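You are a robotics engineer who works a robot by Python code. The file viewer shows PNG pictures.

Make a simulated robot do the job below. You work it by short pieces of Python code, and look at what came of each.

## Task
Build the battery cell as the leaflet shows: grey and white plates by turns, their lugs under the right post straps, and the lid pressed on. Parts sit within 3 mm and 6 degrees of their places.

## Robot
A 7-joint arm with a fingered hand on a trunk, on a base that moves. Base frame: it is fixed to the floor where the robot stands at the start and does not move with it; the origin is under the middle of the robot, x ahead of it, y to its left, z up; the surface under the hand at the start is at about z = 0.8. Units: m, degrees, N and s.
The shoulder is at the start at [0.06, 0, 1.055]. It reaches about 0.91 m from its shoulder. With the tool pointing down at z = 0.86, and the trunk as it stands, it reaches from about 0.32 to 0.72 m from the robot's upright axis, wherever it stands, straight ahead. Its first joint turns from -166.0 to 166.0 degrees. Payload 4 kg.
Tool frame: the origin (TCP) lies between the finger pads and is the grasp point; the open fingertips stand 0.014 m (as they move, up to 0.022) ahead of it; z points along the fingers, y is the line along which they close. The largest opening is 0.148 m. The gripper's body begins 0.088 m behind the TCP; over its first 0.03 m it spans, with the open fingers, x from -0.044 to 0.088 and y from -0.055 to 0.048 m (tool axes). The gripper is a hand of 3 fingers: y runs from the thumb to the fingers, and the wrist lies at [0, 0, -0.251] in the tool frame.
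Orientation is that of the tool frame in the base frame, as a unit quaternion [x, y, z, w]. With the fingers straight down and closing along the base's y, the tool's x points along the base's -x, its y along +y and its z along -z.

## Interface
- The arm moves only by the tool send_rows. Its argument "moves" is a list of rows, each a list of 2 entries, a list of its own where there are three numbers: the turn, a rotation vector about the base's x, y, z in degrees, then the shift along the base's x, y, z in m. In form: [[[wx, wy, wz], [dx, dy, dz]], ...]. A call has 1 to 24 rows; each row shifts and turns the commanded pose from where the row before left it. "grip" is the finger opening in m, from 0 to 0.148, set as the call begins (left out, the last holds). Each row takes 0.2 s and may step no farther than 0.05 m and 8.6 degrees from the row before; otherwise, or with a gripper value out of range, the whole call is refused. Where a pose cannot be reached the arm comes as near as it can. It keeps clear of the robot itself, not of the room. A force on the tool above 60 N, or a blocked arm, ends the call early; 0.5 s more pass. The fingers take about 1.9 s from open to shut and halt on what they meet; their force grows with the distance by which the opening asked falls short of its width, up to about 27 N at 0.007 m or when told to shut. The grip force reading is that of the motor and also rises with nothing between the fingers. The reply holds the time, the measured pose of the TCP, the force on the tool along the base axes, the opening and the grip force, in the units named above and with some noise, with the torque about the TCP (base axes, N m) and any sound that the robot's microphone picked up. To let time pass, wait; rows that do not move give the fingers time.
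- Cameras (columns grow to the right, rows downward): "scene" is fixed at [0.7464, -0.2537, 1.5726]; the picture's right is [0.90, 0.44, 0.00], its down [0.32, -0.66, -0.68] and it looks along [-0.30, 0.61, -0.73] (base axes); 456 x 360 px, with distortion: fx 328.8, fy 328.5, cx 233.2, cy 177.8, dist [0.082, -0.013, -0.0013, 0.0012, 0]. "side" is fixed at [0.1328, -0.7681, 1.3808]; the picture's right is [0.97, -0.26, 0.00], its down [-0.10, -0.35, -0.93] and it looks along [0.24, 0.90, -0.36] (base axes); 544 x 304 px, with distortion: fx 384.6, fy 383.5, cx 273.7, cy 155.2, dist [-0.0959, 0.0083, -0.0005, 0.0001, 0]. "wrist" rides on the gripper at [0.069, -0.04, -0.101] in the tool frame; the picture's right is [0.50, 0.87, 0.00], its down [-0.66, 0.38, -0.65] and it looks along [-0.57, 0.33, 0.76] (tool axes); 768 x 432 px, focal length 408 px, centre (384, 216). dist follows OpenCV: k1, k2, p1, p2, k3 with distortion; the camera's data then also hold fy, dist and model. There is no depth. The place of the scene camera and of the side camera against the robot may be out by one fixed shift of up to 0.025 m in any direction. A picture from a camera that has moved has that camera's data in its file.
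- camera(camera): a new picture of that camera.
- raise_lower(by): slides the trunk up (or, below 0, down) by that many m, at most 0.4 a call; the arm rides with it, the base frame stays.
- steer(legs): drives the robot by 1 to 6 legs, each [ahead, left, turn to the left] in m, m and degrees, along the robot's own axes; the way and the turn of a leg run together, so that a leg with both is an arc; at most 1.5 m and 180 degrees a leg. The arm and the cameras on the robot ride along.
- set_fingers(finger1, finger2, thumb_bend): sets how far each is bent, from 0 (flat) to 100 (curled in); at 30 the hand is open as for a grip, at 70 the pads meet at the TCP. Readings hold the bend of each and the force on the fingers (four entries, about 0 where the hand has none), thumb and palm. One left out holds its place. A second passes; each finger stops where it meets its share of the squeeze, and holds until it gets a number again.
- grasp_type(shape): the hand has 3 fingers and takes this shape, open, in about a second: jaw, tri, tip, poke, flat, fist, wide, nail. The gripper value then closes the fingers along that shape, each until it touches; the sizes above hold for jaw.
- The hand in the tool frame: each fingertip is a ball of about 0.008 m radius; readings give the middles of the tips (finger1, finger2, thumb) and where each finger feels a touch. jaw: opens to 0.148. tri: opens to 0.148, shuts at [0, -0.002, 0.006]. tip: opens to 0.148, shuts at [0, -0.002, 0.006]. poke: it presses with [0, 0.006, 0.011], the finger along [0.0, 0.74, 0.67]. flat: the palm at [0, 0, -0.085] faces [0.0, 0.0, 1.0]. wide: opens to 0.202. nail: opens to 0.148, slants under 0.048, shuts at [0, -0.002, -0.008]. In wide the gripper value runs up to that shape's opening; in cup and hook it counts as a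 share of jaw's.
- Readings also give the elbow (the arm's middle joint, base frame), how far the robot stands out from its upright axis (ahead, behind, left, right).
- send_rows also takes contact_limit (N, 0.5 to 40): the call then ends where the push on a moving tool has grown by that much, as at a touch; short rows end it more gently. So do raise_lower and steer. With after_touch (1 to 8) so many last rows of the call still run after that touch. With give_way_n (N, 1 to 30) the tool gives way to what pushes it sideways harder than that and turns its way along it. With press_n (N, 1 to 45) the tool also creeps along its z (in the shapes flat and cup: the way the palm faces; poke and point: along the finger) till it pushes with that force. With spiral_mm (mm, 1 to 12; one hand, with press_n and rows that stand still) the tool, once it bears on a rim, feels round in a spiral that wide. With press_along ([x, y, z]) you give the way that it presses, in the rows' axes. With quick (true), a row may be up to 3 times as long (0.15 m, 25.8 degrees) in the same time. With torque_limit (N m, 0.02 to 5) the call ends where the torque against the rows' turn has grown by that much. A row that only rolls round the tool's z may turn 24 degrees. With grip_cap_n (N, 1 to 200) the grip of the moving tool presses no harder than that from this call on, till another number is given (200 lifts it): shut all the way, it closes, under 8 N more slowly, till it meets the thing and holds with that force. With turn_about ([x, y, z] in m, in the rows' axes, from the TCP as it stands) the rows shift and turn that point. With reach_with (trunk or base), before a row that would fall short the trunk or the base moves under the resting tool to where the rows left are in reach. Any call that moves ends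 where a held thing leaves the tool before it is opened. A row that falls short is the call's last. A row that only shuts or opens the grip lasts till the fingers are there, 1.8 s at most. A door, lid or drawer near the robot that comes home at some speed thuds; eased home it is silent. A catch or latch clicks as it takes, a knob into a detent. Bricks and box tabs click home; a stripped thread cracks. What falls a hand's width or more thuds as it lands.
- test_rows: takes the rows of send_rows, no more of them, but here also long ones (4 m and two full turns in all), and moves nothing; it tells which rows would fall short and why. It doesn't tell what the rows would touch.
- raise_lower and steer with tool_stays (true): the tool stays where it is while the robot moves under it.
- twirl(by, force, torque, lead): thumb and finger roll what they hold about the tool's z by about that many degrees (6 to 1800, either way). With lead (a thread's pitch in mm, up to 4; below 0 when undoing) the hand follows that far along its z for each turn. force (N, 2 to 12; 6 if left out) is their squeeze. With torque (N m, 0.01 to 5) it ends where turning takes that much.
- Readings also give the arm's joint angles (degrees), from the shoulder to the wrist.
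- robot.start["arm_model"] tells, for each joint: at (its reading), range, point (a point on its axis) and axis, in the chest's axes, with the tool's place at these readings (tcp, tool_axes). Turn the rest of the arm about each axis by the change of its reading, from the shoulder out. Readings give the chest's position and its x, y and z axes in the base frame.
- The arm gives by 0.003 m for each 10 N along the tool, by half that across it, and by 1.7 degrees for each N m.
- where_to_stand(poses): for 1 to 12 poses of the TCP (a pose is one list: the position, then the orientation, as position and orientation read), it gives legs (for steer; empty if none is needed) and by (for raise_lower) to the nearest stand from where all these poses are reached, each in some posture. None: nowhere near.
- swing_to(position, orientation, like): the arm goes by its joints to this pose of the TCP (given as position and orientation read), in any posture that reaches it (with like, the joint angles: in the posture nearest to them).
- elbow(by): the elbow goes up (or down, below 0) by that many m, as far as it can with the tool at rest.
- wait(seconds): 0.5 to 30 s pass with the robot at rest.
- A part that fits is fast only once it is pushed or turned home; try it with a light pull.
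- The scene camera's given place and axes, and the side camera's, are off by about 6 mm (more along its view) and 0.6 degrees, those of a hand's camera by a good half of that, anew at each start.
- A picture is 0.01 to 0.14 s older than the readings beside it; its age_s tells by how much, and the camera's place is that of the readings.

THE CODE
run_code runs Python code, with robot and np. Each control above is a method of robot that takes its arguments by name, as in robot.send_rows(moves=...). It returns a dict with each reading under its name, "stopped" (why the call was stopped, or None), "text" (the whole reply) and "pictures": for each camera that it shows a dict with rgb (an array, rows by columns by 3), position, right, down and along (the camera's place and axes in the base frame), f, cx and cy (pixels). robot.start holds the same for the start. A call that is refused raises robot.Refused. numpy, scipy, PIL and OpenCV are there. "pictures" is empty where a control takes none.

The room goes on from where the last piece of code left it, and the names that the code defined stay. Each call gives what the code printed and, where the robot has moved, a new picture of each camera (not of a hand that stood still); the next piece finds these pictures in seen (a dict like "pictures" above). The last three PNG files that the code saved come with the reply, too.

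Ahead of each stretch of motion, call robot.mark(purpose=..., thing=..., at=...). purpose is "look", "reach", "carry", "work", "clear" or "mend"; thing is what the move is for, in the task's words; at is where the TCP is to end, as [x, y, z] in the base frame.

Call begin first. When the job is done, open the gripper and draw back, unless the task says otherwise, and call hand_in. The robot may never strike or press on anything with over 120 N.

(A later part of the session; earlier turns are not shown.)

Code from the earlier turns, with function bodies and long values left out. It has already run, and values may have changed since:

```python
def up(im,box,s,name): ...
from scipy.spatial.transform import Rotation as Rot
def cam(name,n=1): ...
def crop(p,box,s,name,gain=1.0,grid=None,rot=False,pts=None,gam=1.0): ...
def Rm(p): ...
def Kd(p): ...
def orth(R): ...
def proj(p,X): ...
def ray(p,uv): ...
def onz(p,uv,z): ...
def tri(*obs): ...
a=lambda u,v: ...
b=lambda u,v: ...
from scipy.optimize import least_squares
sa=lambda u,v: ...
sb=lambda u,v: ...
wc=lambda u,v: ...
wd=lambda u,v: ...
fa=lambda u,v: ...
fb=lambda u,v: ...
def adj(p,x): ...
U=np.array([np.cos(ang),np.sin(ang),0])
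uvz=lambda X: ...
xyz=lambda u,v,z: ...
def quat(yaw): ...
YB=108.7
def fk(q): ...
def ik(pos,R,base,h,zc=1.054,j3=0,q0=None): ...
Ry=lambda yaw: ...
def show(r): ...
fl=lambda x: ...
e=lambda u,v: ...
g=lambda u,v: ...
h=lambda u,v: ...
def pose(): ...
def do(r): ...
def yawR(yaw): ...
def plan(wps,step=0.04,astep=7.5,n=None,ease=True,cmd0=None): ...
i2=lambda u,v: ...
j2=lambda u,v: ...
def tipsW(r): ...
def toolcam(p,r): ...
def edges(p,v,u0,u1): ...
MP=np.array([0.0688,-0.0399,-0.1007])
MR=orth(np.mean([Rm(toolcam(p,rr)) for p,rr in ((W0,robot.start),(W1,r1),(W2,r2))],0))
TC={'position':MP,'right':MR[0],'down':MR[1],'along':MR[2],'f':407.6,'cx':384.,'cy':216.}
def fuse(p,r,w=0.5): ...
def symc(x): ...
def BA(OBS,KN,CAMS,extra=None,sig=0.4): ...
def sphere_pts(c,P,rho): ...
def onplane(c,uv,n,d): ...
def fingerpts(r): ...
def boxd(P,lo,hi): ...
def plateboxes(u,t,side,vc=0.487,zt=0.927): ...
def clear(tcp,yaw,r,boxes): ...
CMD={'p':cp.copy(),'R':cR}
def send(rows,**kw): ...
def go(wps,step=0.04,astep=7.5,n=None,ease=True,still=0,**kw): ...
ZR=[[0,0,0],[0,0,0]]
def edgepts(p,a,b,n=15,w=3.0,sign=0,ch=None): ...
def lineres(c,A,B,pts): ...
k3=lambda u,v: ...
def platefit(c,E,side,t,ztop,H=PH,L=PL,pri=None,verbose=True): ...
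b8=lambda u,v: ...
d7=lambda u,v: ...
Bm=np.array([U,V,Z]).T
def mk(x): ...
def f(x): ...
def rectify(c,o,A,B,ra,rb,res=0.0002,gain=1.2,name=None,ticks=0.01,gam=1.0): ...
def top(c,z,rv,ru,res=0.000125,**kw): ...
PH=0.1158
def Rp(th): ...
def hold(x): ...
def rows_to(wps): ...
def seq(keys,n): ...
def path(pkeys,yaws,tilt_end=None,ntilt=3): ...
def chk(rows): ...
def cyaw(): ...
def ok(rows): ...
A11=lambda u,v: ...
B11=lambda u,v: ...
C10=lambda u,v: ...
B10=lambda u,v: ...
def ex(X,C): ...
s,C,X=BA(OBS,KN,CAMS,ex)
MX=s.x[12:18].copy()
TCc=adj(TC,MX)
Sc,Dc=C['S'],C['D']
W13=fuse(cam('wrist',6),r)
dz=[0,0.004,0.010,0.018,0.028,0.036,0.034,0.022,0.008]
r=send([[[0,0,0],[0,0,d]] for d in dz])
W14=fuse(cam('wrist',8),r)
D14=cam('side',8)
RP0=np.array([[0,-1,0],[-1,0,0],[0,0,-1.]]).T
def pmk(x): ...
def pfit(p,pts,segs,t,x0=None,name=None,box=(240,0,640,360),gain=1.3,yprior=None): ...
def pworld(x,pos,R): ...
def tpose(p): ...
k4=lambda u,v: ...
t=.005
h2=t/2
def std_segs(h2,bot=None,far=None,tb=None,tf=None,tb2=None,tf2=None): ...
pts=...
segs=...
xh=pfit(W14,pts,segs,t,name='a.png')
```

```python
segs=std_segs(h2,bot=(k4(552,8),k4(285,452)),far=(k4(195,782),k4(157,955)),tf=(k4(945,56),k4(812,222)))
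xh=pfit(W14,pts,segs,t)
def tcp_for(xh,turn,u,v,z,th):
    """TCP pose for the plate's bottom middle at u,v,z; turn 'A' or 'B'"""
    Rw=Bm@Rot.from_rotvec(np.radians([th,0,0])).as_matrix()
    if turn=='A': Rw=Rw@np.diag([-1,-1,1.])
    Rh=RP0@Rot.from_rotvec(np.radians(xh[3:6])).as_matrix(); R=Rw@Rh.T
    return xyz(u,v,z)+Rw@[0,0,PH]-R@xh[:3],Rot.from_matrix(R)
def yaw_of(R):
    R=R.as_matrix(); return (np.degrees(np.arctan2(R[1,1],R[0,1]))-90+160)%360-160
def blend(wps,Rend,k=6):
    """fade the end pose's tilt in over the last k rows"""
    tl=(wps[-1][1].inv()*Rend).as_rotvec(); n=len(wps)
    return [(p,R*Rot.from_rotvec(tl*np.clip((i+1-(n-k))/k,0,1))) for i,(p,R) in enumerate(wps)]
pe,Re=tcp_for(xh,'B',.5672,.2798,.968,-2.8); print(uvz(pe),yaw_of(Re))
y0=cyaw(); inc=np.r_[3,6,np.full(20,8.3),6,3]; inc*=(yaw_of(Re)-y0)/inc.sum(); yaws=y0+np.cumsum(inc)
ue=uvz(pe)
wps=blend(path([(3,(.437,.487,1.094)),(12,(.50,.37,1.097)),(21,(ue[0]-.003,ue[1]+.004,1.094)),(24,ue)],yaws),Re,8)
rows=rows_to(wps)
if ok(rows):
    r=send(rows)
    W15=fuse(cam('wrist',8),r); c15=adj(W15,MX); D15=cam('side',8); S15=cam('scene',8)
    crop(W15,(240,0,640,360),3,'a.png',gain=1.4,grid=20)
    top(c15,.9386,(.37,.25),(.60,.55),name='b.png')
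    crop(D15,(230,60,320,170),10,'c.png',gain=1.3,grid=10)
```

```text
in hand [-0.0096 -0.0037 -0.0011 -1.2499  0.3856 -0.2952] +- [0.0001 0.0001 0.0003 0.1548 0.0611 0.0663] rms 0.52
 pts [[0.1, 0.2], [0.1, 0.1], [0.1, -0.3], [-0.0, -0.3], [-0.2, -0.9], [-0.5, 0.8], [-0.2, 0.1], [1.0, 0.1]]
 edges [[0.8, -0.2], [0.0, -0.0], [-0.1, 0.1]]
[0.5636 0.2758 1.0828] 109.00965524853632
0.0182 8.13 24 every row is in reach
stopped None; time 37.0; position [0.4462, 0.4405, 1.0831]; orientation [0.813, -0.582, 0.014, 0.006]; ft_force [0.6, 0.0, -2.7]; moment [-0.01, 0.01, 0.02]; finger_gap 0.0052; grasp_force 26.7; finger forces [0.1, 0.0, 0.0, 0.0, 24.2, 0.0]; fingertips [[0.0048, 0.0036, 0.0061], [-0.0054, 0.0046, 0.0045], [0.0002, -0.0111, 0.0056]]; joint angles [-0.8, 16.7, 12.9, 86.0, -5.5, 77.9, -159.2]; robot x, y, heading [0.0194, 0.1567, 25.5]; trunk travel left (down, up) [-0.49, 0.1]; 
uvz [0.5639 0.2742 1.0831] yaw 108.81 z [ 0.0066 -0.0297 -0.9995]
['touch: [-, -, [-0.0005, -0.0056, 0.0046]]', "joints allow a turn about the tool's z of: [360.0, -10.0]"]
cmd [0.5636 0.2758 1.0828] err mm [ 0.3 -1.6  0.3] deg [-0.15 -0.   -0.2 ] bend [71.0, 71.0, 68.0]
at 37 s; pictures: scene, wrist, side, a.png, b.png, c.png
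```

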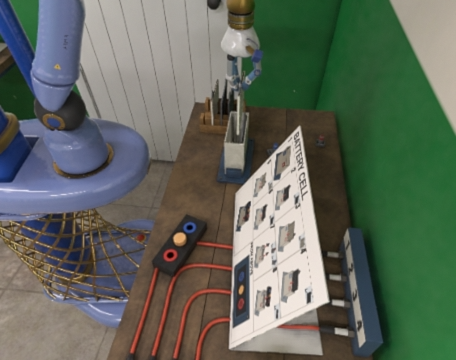

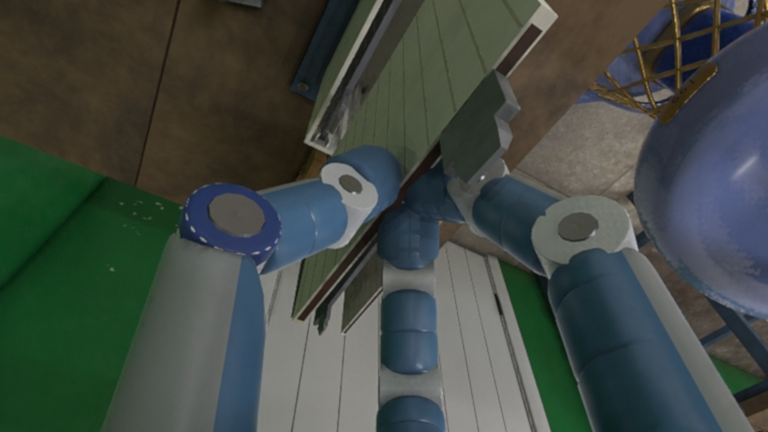

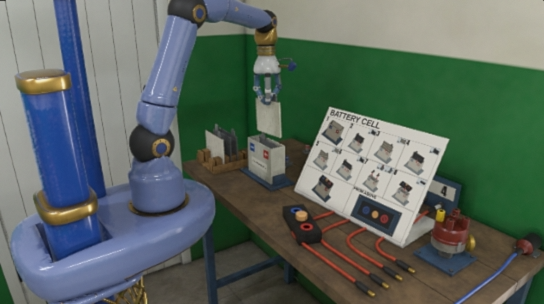

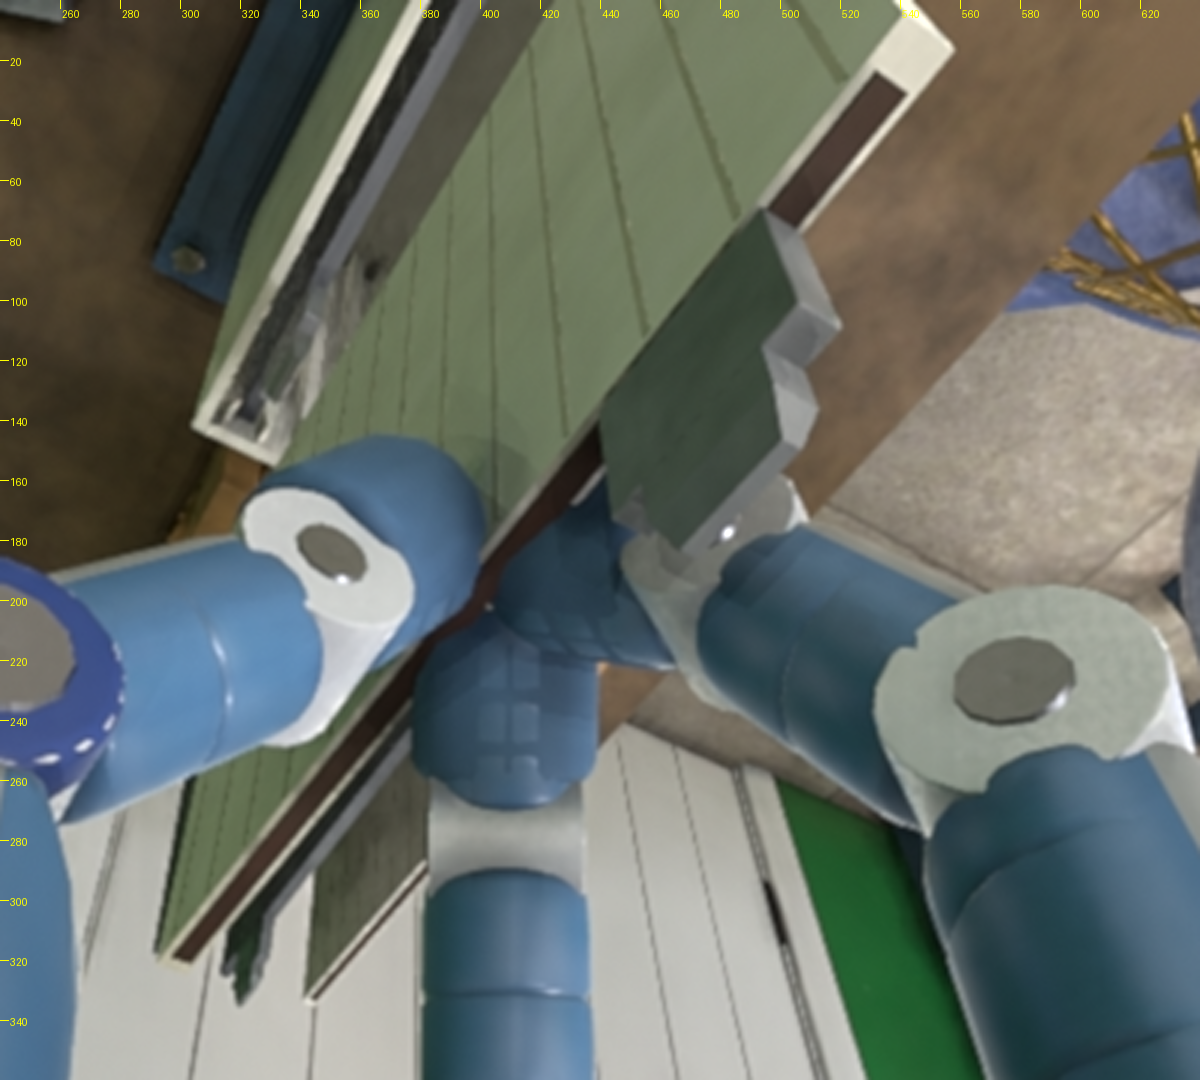

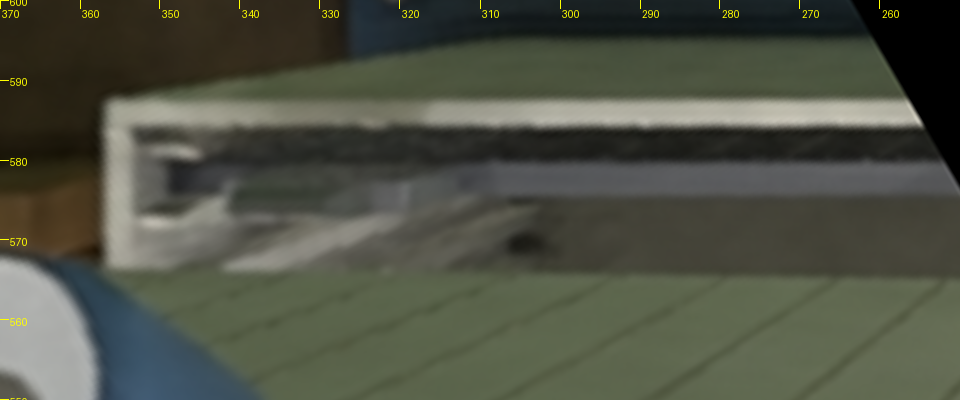

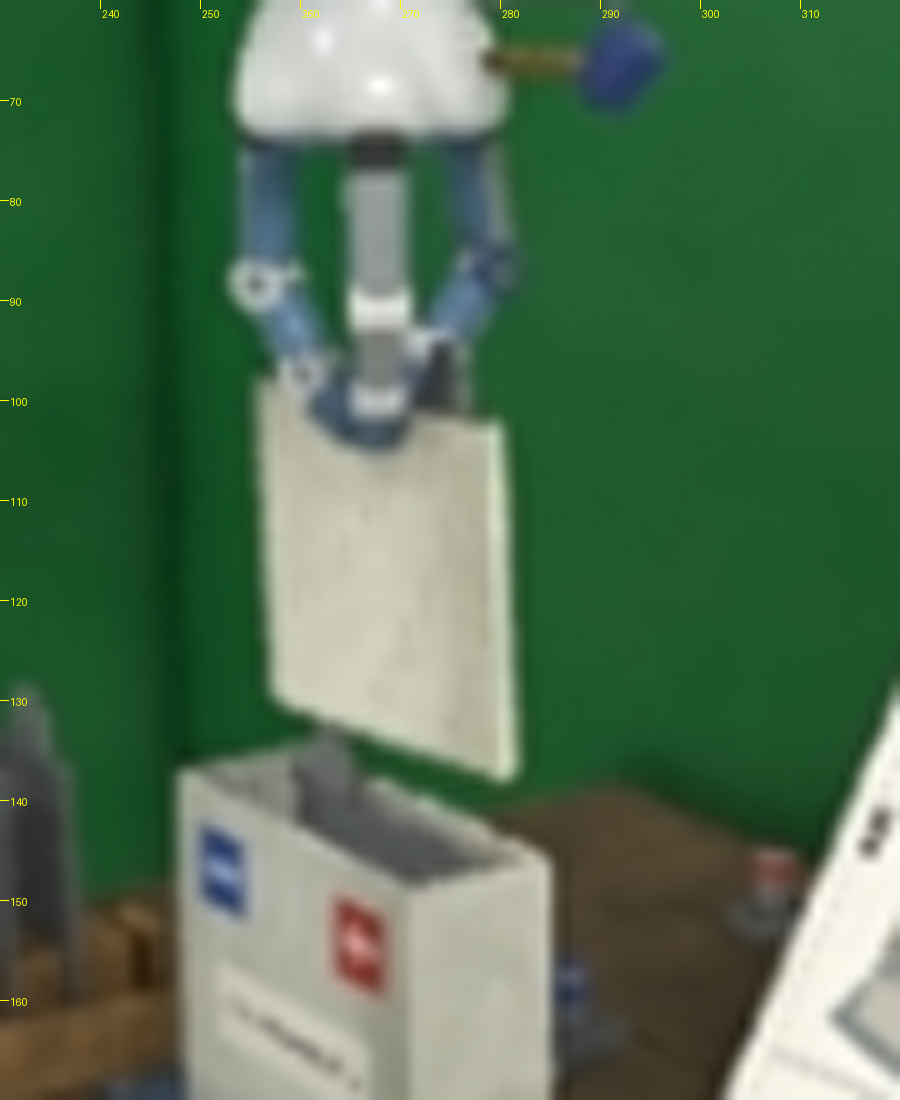

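```python
pts=[((h2,.072,0),k4(159,957)),((-h2,.072,0),k4(191,969)),((-h2,-.072,0),k4(955,49)),((0,.068,0),k4(186,955)),((0,-.068,0),k4(891,82)),((.002,-.0557,0),k4(762,206)),((.002,-.0557,.0163),k4(802,304)),((.002,-.0341,.0163),k4(613,515))]
segs=std_segs(h2,bot=(k4(556,8),k4(287,445)),far=(k4(197,782),k4(164,945)),tf=(k4(947,58),k4(812,222)))
xh=pfit(W15,pts,segs,t,name='a.png')
xw=pworld(xh,*tpose(W15))
ZRIM=.9386
def rimfit(c,turn):
    """offset of the case (du,dv) as this picture has it"""
    sg=1 if turn=='B' else -1; uc,vc=.5582,.2813
    out={}
    for nm,A,B in (('long',xyz(uc+sg*.02865,vc-sg*.01,ZRIM),xyz(uc+sg*.02865,vc+sg*.068,ZRIM)),('longin',xyz(uc+sg*.02565,vc-sg*.01,ZRIM),xyz(uc+sg*.02565,vc+sg*.06,ZRIM)),('end',xyz(uc+sg*.026,vc+sg*.076,ZRIM),xyz(uc+sg*.012,vc+sg*.076,ZRIM))):
        a_,b_=proj(c,[A,B]); 
        if a_[1]<4: a_=a_+(b_-a_)*(4-a_[1])/(b_[1]-a_[1])
        Q=edgepts(c,a_,b_,n=12 if nm!='end' else 6,w=2.8); G=np.array([uvz(onz(c,q,ZRIM)) for q in Q])
        if nm=='end': print(nm,(G[:,1]-sg*.076).round(4))
        else: pf=np.polyfit(G[:,1]-vc,G[:,0],1); print(nm,'centre u',(pf[1]-sg*(.02865 if nm=='long' else .02565)).round(4),'yaw',-np.degrees(pf[0]).round(2),'sd',np.std(np.polyval(pf,G[:,1]-vc)-G[:,0]).round(5),len(G))
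rimfit(c15,'B')
P=mk(xw); crop(D15,(240,85,300,160),14,'c.png',gain=1.3,grid=10,pts=np.vstack([proj(Dc,[P(a_,b_,z_) for a_ in (-h2,h2) for b_ in(-.072,.072) for z_ in (0,-PH)]),proj(Dc,[X[n] for n in ('cFL','cBL','cFR','cBR')])]))
```

```text
in hand [-0.0097 -0.0035 -0.     -2.2854  0.3341 -0.3477] +- [0.0001 0.0001 0.0003 0.1759 0.0663 0.0721] rms 0.81
 pts [[-0.8, 0.6], [-0.5, 0.2], [0.4, 0.3], [-0.7, -1.4], [-0.1, -0.4], [-0.9, 0.0], [-1.2, -0.4], [0.4, 0.0]]
 edges [[0.2, -0.6], [-0.3, -0.1], [0.1, -0.0]]
top [0.5682 0.2844 1.0824] rot [-4.   -0.07 -0.27] bottom corners [0.5679 0.2045 0.9719] [0.5686 0.3481 0.9618]
long centre u 0.5589 yaw 0.1 sd 5e-05 12
longin centre u 0.5586 yaw -0.05 sd 8e-05 12
end [0.281  0.281  0.2809 0.2809 0.2809 0.2809]
at 37 s; pictures: a.png, c.png
```

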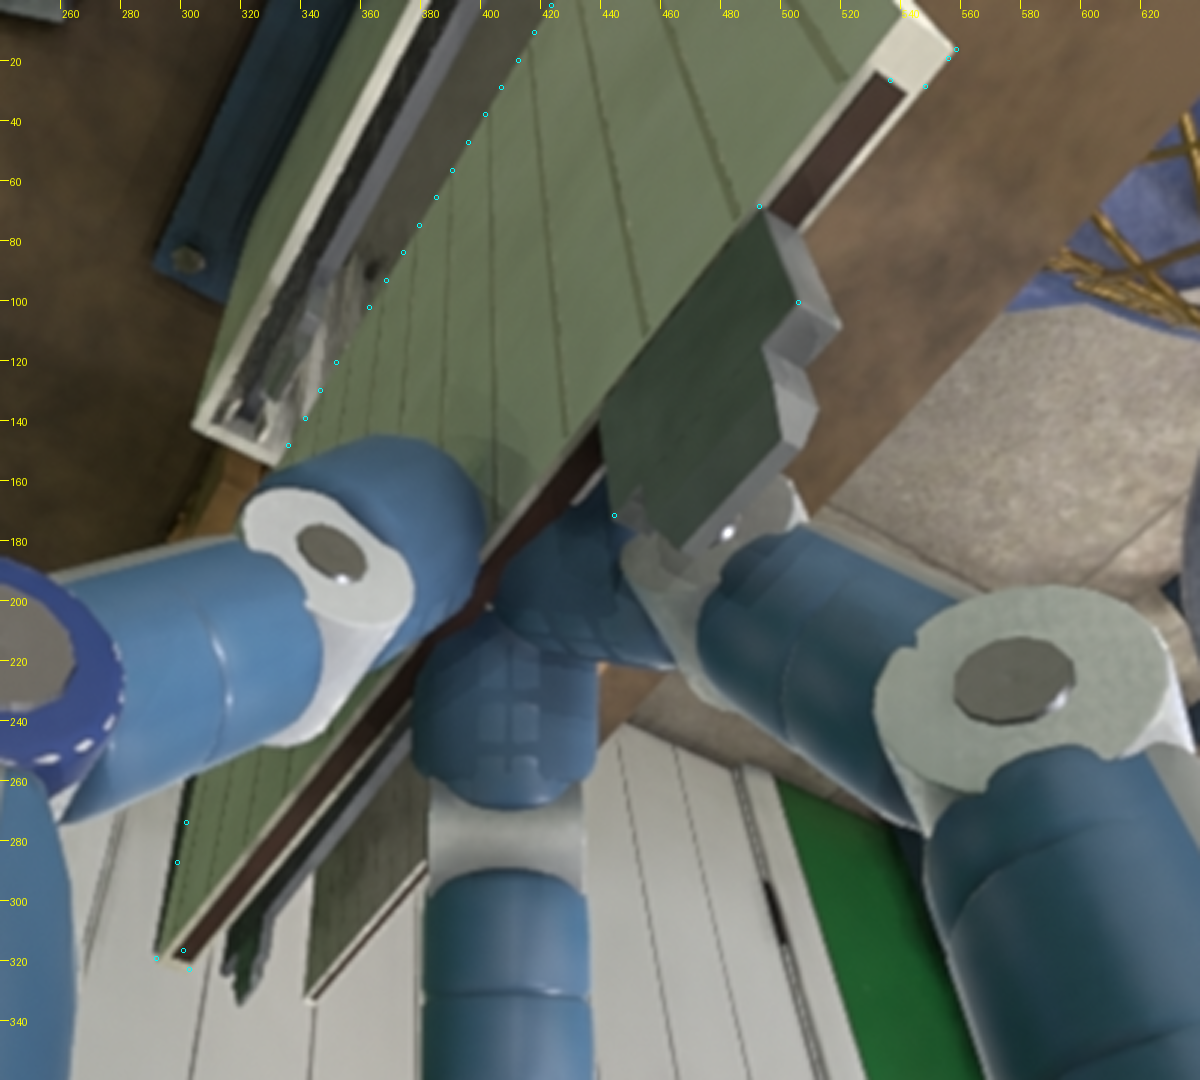

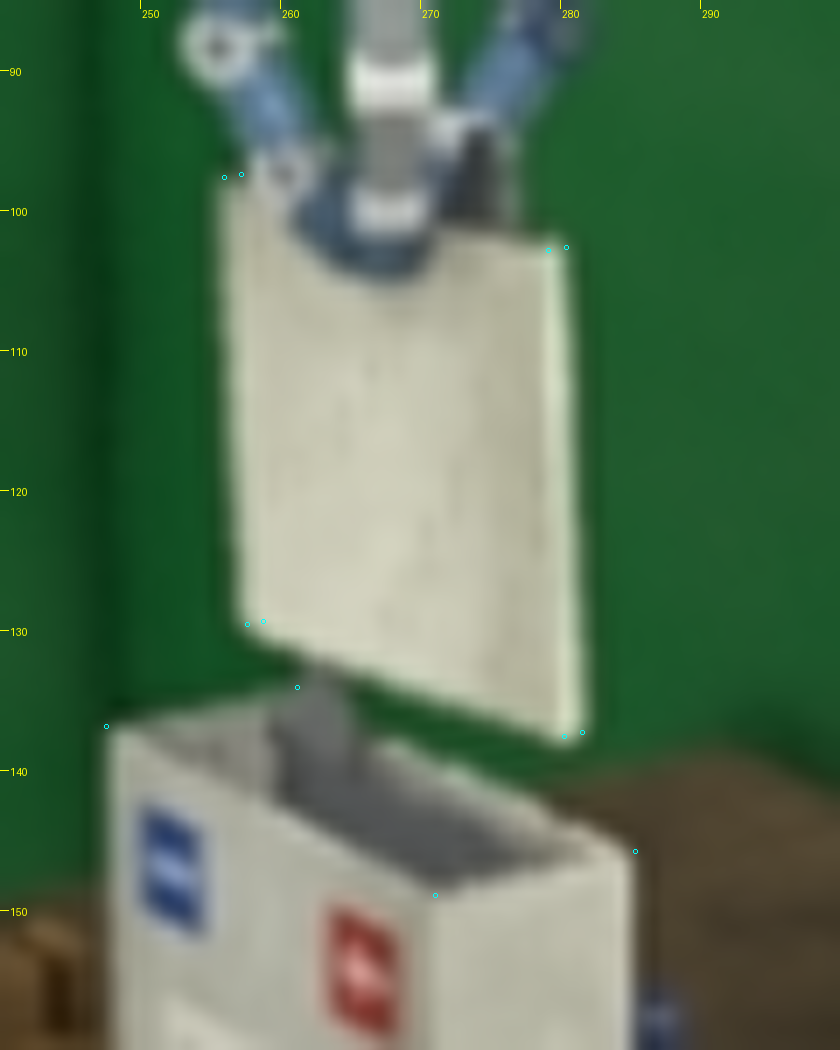

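```python
w=hold(xw); us=.5677; vs=.2809
wps=[w(us,vs-.003,.958,-3.8,0,-.1),w(us,vs-.0022,.948,-3.5),w(us,vs-.0019,.9430,-3.5),w(us,vs-.0017,.9402,-3.5),w(us,vs+.0005,.9387,-3.4),w(us,vs+.0005,.935,-3.0),w(us,vs+.0003,.930,-2.0),w(us,vs,.925,-1.1)]
r=send(rows_to(wps),contact_limit=3)
W16=fuse(cam('wrist',8),r); c16=adj(W16,MX); D16=cam('side',8); S16=cam('scene',8)
crop(W16,(240,0,640,360),3,'a.png',gain=1.4,grid=20,pts=[uv for A,uv in pts])
crop(D16,(240,85,300,160),14,'c.png',gain=1.3,grid=10)
crop(S16,(205,50,285,160),10,'b.png',gain=1.3,grid=10)
```

```text
stopped None; time 39.4; position [0.4458, 0.4423, 1.0409]; orientation [0.814, -0.581, -0.008, -0.008]; ft_force [-0.6, -0.6, -3.4]; moment [-0.01, 0.01, 0.0]; finger_gap 0.0052; grasp_force 27.1; finger forces [0.1, 0.0, 0.0, 0.0, 24.2, 0.0]; fingertips [[0.0048, 0.0036, 0.0061], [-0.0054, 0.0046, 0.0045], [0.0002, -0.0111, 0.0056]]; joint angles [1.3, 17.2, 13.2, 92.8, -2.9, 69.7, -161.4]; robot x, y, heading [0.0194, 0.1567, 25.5]; trunk travel left (down, up) [-0.49, 0.1]; 
uvz [0.5641 0.276  1.0409] yaw 108.96 z [ 0.0036  0.0223 -0.9997]
['touch: [-, -, [-0.0002, -0.0061, 0.0051]]', "joints allow a turn about the tool's z of: [350.0, -10.0]"]
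cmd [0.5631 0.2745 1.0408] err mm [0.9 1.5 0.1] deg [-0.07  0.11 -0.3 ] bend [71.0, 71.0, 68.0]
at 39 s; pictures: scene, wrist, side, a.png, c.png, b.png
```

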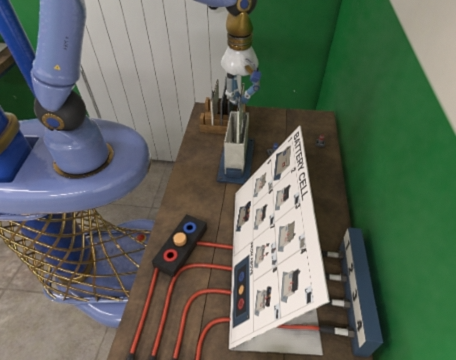

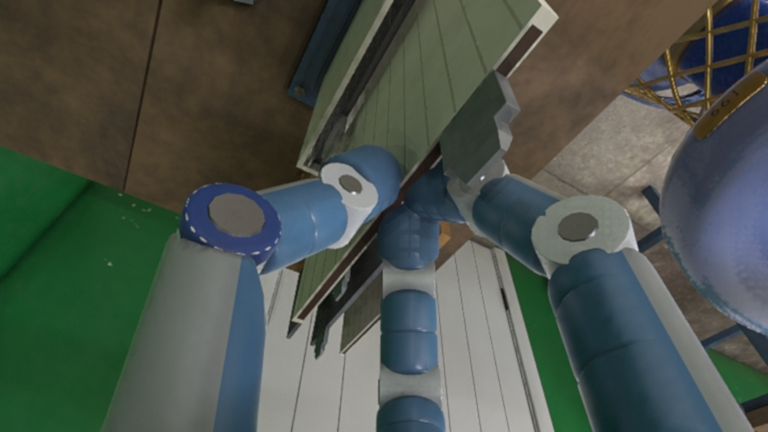

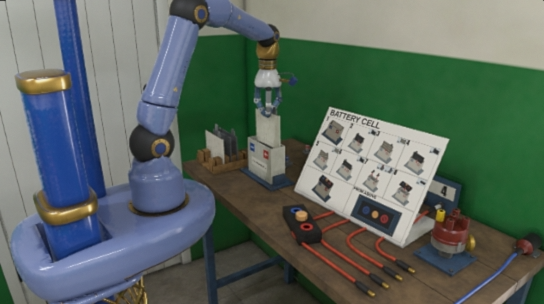

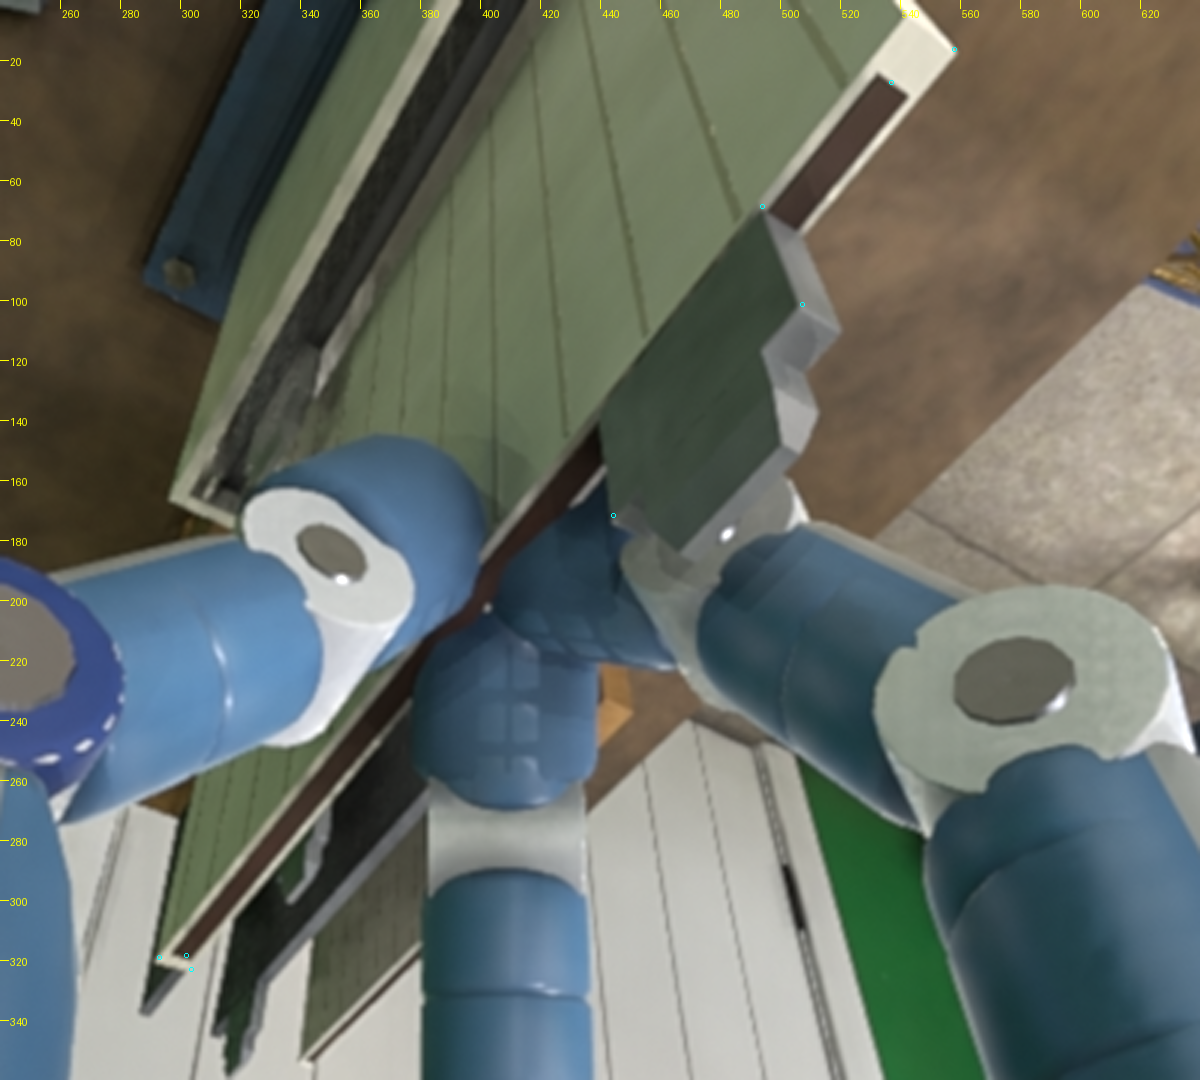

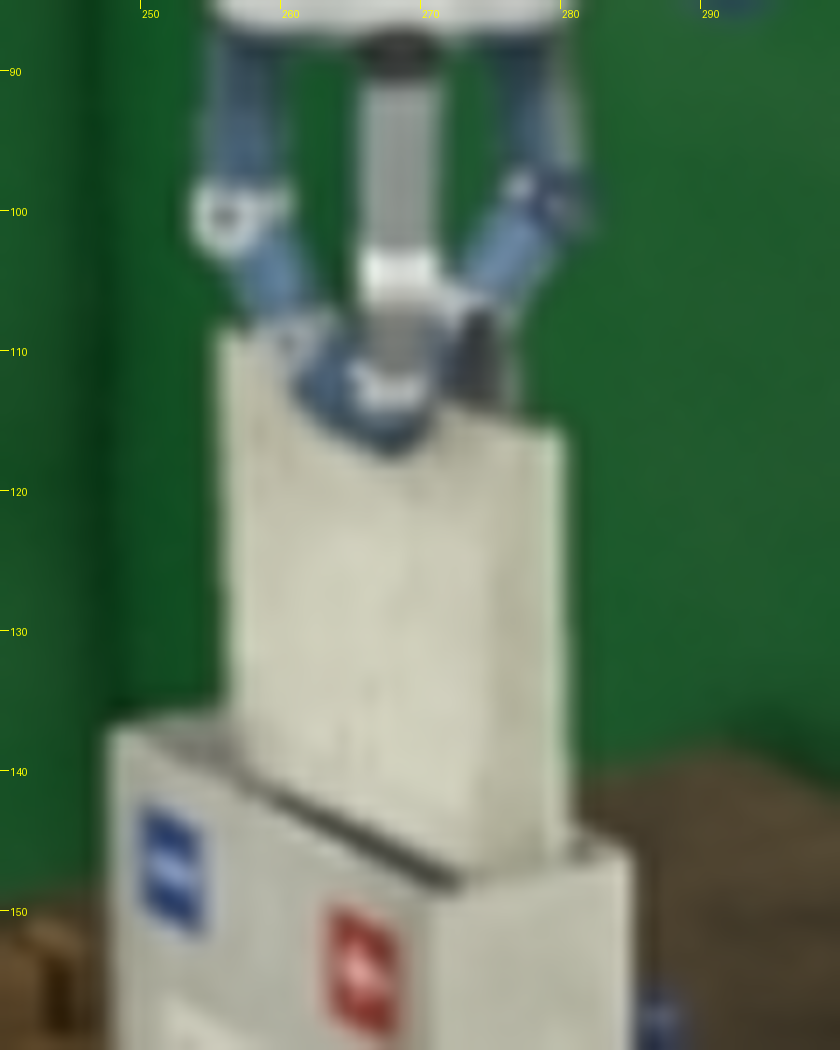

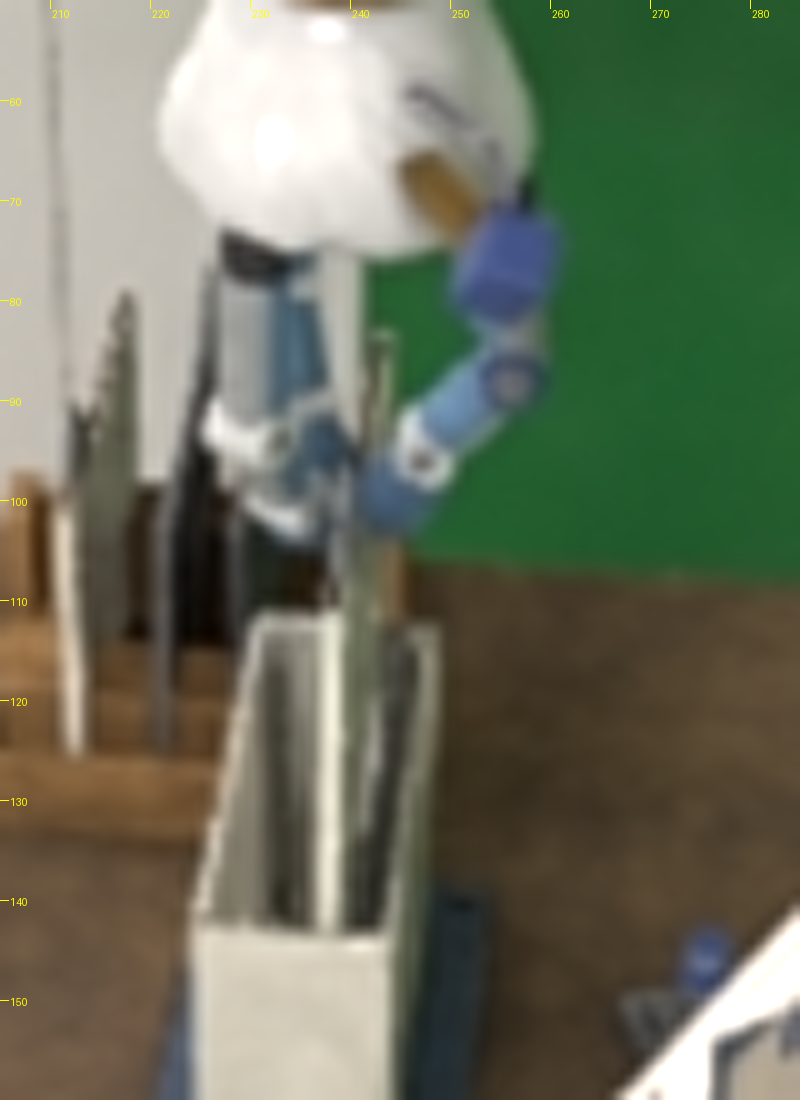

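```python
wps=[w(us,vs,.918,-.3),w(us,vs-.0003,.905,0),w(us,vs-.0003,.885,0),w(us,vs-.0003,.865,0),w(us,vs-.0003,.849,0),w(us,vs-.0003,.8392,0)]
print(uvz(wps[-1][0]))
r=send(rows_to(wps),contact_limit=4)
if not r['stopped']:
    W17=fuse(cam('wrist',4),r)
    robot.mark(purpose='clear',thing='white plate',at=fl(CMD['p']))
    r=send([ZR],grip=0.028)
W18=fuse(cam('wrist',8),r); c18=adj(W18,MX)
crop(W18,(140,0,740,432),2,'a.png',gain=1.4,grid=20,gam=.8)
top(c18,.932,(.37,.19),(.60,.515),name='b.png',gain=1.3)
```

```text
[0.5631 0.272  0.9548]
stopped None; time 43.2; position [0.4455, 0.4395, 0.9552]; orientation [0.814, -0.58, -0.015, -0.016]; ft_force [-0.2, 0.4, -3.3]; moment [-0.06, 0.0, -0.01]; finger_gap 0.0052; grasp_force 27.2; finger forces [0.1, 0.1, 0.1, 0.0, 24.3, 0.0]; fingertips [[0.0048, 0.0036, 0.0061], [-0.0054, 0.0046, 0.0045], [0.0002, -0.0111, 0.0056]]; joint angles [0.2, 21.8, 10.5, 102.1, -1.8, 55.4, -163.2]; robot x, y, heading [0.0194, 0.1567, 25.5]; trunk travel left (down, up) [-0.49, 0.1]; 
uvz [0.5629 0.2735 0.9552] yaw 109.05 z [ 0.0084  0.0431 -0.999 ]
['touch: [-, -, [-0.0003, -0.0055, 0.0058]]', "joints allow a turn about the tool's z of: [360.0, -10.0]"]
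cmd [0.5631 0.272  0.9548] err mm [-0.3  1.4  0.4] deg [ 0.02 -0.17 -0.21] bend [71.0, 71.0, 68.0]
stopped None; time 44.5; position [0.4455, 0.4396, 0.9551]; orientation [0.814, -0.58, -0.015, -0.017]; ft_force [0.0, -0.9, 0.1]; moment [0.02, 0.0, 0.01]; finger_gap 0.0286; grasp_force 0.1; finger forces [0.1, 0.0, 0.1, 0.0, 0.0, 0.0]; fingertips [[0.0177, 0.0112, 0.0063], [-0.0173, 0.0105, 0.0057], [-0.0006, -0.0213, 0.0057]]; joint angles [0.2, 21.8, 10.5, 102.1, -1.8, 55.2, -163.2]; robot x, y, heading [0.0194, 0.1567, 25.5]; trunk travel left (down, up) [-0.49, 0.1]; 
uvz [0.5629 0.2736 0.9551] yaw 109.04 z [ 0.01    0.0442 -0.999 ]
['mean force: [-0.1, -0.03, -1.06]', "joints allow a turn about the tool's z of: [360.0, -10.0]"]
cmd [0.5631 0.272  0.9548] err mm [-0.2  1.5  0.3] deg [ 0.09 -0.26 -0.21] bend [63.0, 63.0, 62.0]
at 44 s; pictures: scene, wrist, side, a.png, b.png
```

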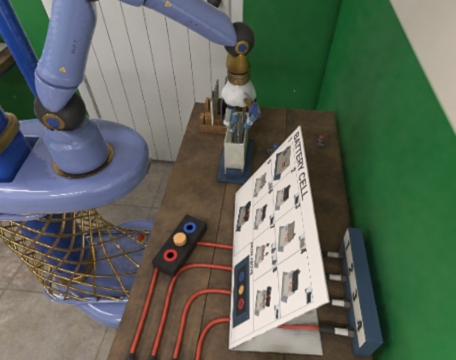

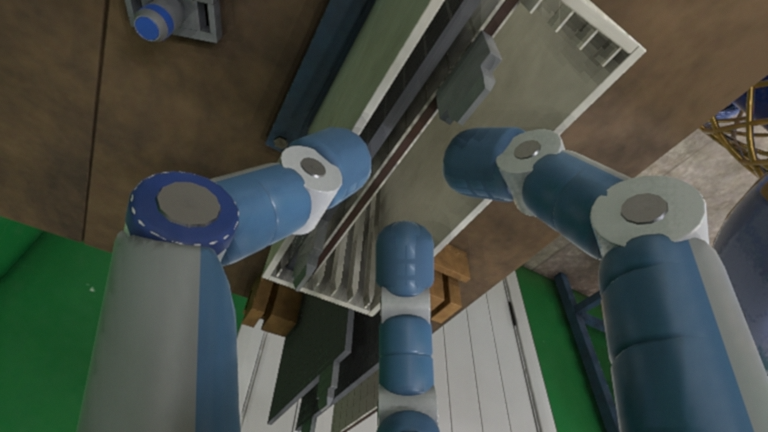

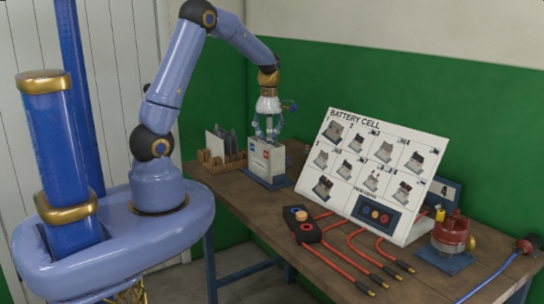

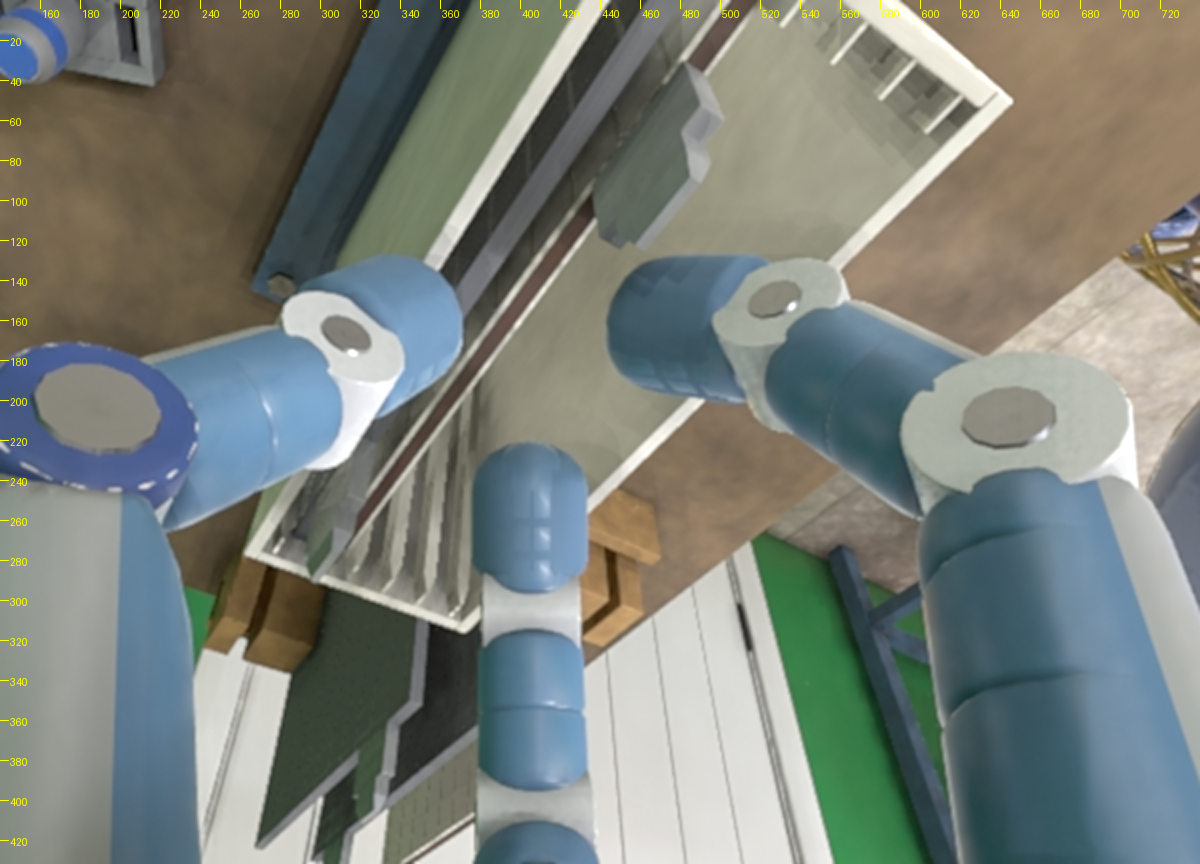

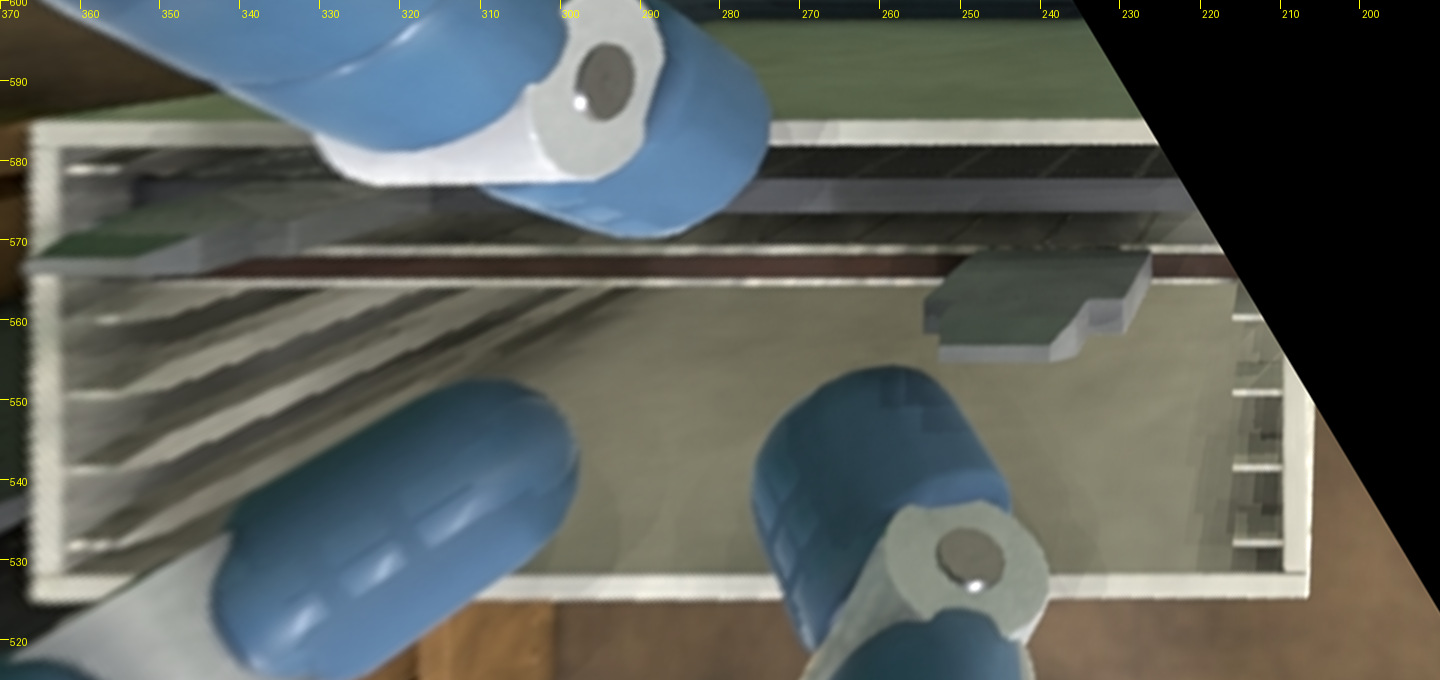

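```python
b3=plateboxes(.4912,.004,1,vc=.4865,zt=.9265); b4=plateboxes(.5152,.004,-1,vc=.4865,zt=.9265)
for tcp in ((.5145,.4785,.9325),(.516,.4785,.928),(.5178,.4785,.924),(.5178,.4805,.924)):
    print(tcp,clear(tcp,YB,.021,b3),clear(tcp,YB,.021,b4))
robot.mark(purpose='reach',thing='grey plate',at=fl(xyz(.5178,.4785,.924)))
wps=path([(2,(.563,.274,.985)),(4,(.553,.33,.995)),(7,(.525,.445,.992)),(9,(.5155,.476,.978)),(11,(.5145,.4785,.952))],np.full(11,108.9),ntilt=3)
rows=rows_to(wps)
if ok(rows):
    r=send(rows)
    W19=fuse(cam('wrist',8),r); c19=adj(W19,MX)
    top(c19,.9265,(.57,.40),(.54,.44),name='b.png',gain=1.6)
```

```text
(0.5145, 0.4785, 0.9325) [ 0.4  0.4 33.1] [-0.1 -0.1  9.2]
(0.516, 0.4785, 0.928) [ 0.8  0.8 34.5] [-2.1 -2.1 10.5]
(0.5178, 0.4785, 0.924) [ 1.6 -0.5 36.3] [-3.9 -3.9 12.3]
(0.5178, 0.4805, 0.924) [ 1.6 -2.  36.3] [-3.9 -3.9 12.3]
0.0448 0.9 11 every row is in reach
stopped None; time 47.0; position [0.3342, 0.6175, 0.9524]; orientation [0.812, -0.584, 0.002, -0.001]; ft_force [-0.2, 0.4, -0.1]; moment [0.04, -0.03, 0.02]; finger_gap 0.0285; grasp_force 0.0; finger forces [0.0, 0.1, 0.0, 0.1, 0.0, 0.0]; fingertips [[0.0187, 0.0109, 0.0063], [-0.0195, 0.011, 0.0061], [-0.0006, -0.0213, 0.0057]]; joint angles [-23.1, 32.1, 16.0, 86.9, -9.8, 62.2, -132.1]; robot x, y, heading [0.0194, 0.1567, 25.5]; trunk travel left (down, up) [-0.49, 0.1]; 
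uvz [0.5145 0.4778 0.9524] yaw 108.55 z [ 0.004  -0.0021 -1.    ]
["joints allow a turn about the tool's z of: [350.0, -70.0]"]
cmd [0.5145 0.4785 0.952 ] err mm [ 0.  -0.7  0.4] deg [-0.12 -0.23 -0.35] bend [62.0, 63.0, 62.0]
at 47 s; pictures: scene, wrist, side, b.png
```

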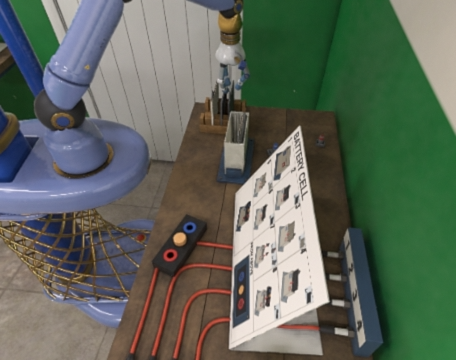

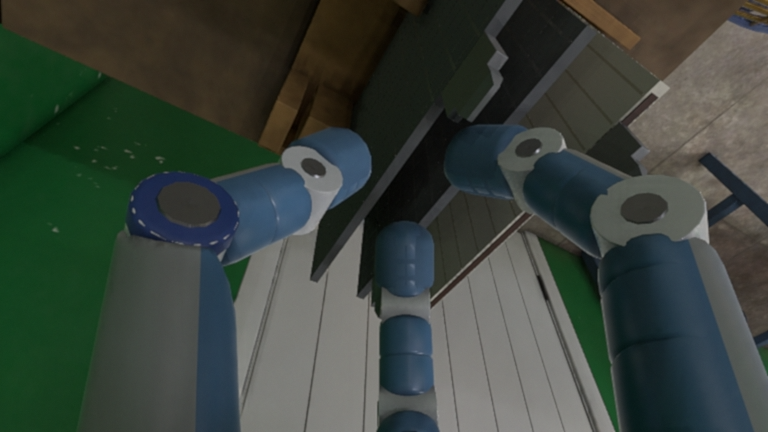

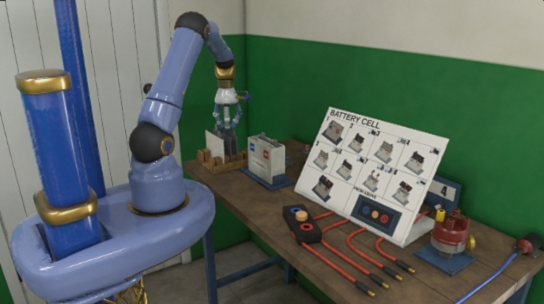

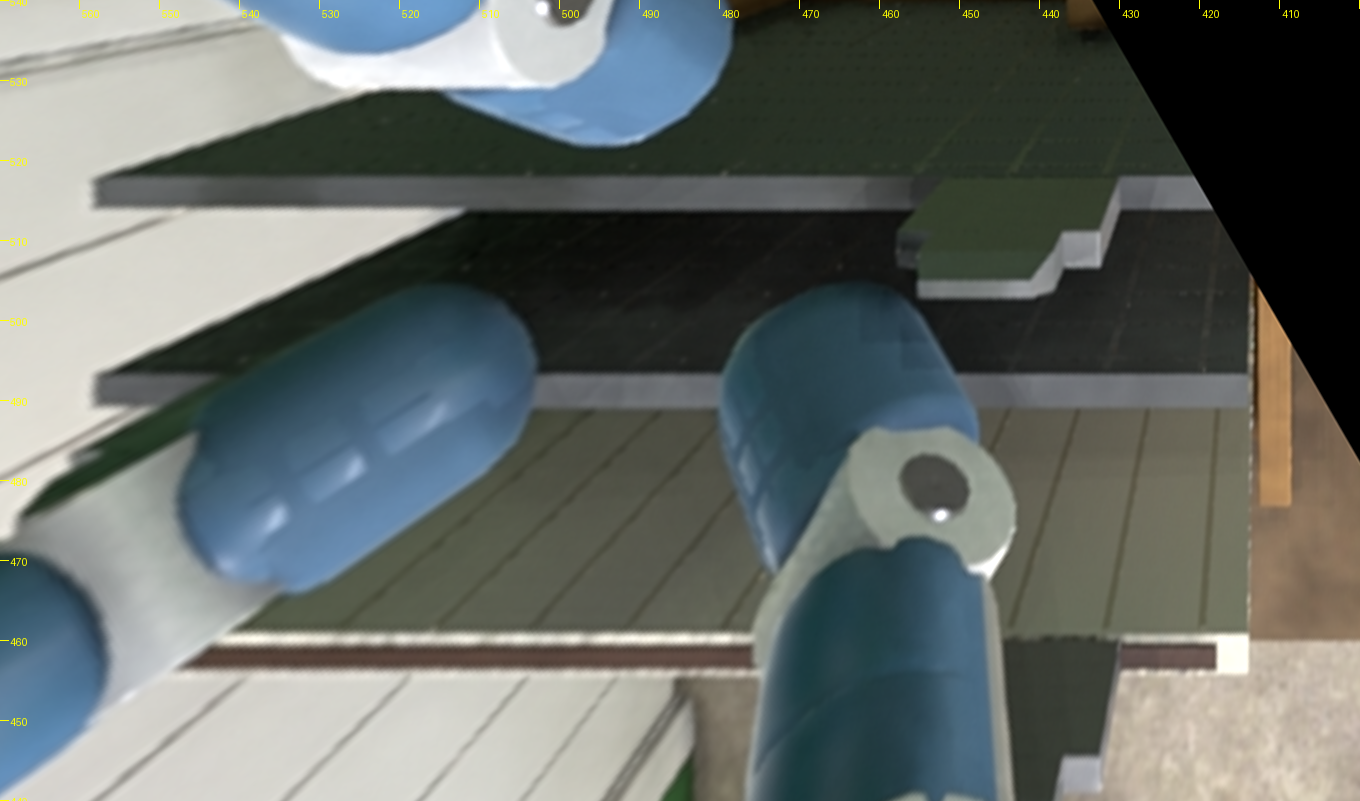

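```python
R_=yawR(109.0)
wps=[(xyz(.5147,.479,.943),R_),(xyz(.5150,.479,.934),R_),(xyz(.5165,.479,.929),R_),(xyz(.5177,.479,.9238),R_)]
r=send(rows_to(wps),contact_limit=3)
W20=fuse(cam('wrist',6),r); top(adj(W20,MX),.9265,(.57,.40),(.54,.44),name='b.png',gain=1.6)
if not r['stopped']:
    r=send([ZR],grip=0.0)
    W21=fuse(cam('wrist',6),r); top(adj(W21,MX),.9265,(.57,.40),(.54,.44),name='c.png',gain=1.6)
```

```text
stopped None; time 48.5; position [0.3364, 0.62, 0.9228]; orientation [0.812, -0.584, 0.002, -0.001]; ft_force [-0.7, -0.1, 0.0]; moment [0.01, -0.01, -0.02]; finger_gap 0.0285; grasp_force 0.0; finger forces [0.0, 0.0, 0.0, 0.0, 0.1, 0.1]; fingertips [[0.0187, 0.0109, 0.0063], [-0.0195, 0.011, 0.0061], [-0.0006, -0.0213, 0.0057]]; joint angles [-24.4, 34.3, 13.9, 88.3, -9.4, 58.4, -132.4]; robot x, y, heading [0.0194, 0.1567, 25.5]; trunk travel left (down, up) [-0.49, 0.1]; 
uvz [0.5174 0.4794 0.9228] yaw 108.55 z [ 0.004  -0.0021 -1.    ]
["joints allow a turn about the tool's z of: [350.0, -70.0]"]
cmd [0.5177 0.479  0.9238] err mm [-0.3  0.4 -1. ] deg [-0.12 -0.23 -0.45] bend [62.0, 63.0, 62.0]
stopped None; time 50.3; position [0.3364, 0.6199, 0.9224]; orientation [0.812, -0.584, 0.002, -0.002]; ft_force [-0.6, -1.3, 0.4]; moment [-0.03, -0.01, 0.04]; finger_gap 0.0047; grasp_force 27.1; finger forces [0.0, 0.0, 0.1, 0.1, 18.4, 0.0]; fingertips [[0.0038, 0.0042, 0.005], [-0.0061, 0.0032, 0.0041], [0.0003, -0.01, 0.0049]]; joint angles [-24.4, 34.3, 13.9, 88.4, -9.5, 58.3, -132.4]; robot x, y, heading [0.0194, 0.1567, 25.5]; trunk travel left (down, up) [-0.49, 0.1]; 
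uvz [0.5174 0.4793 0.9224] yaw 108.55 z [ 0.0056 -0.0009 -1.    ]
['mean force: [-0.21, 0.01, 0.34]', 'touch: [-, -, [-0.0003, -0.0069, 0.005]]', "joints allow a turn about the tool's z of: [350.0, -70.0]"]
cmd [0.5177 0.479  0.9238] err mm [-0.3  0.3 -1.4] deg [-0.05 -0.32 -0.45] bend [71.0, 71.0, 68.0]
at 50 s; pictures: scene, wrist, side, b.png, c.png
```

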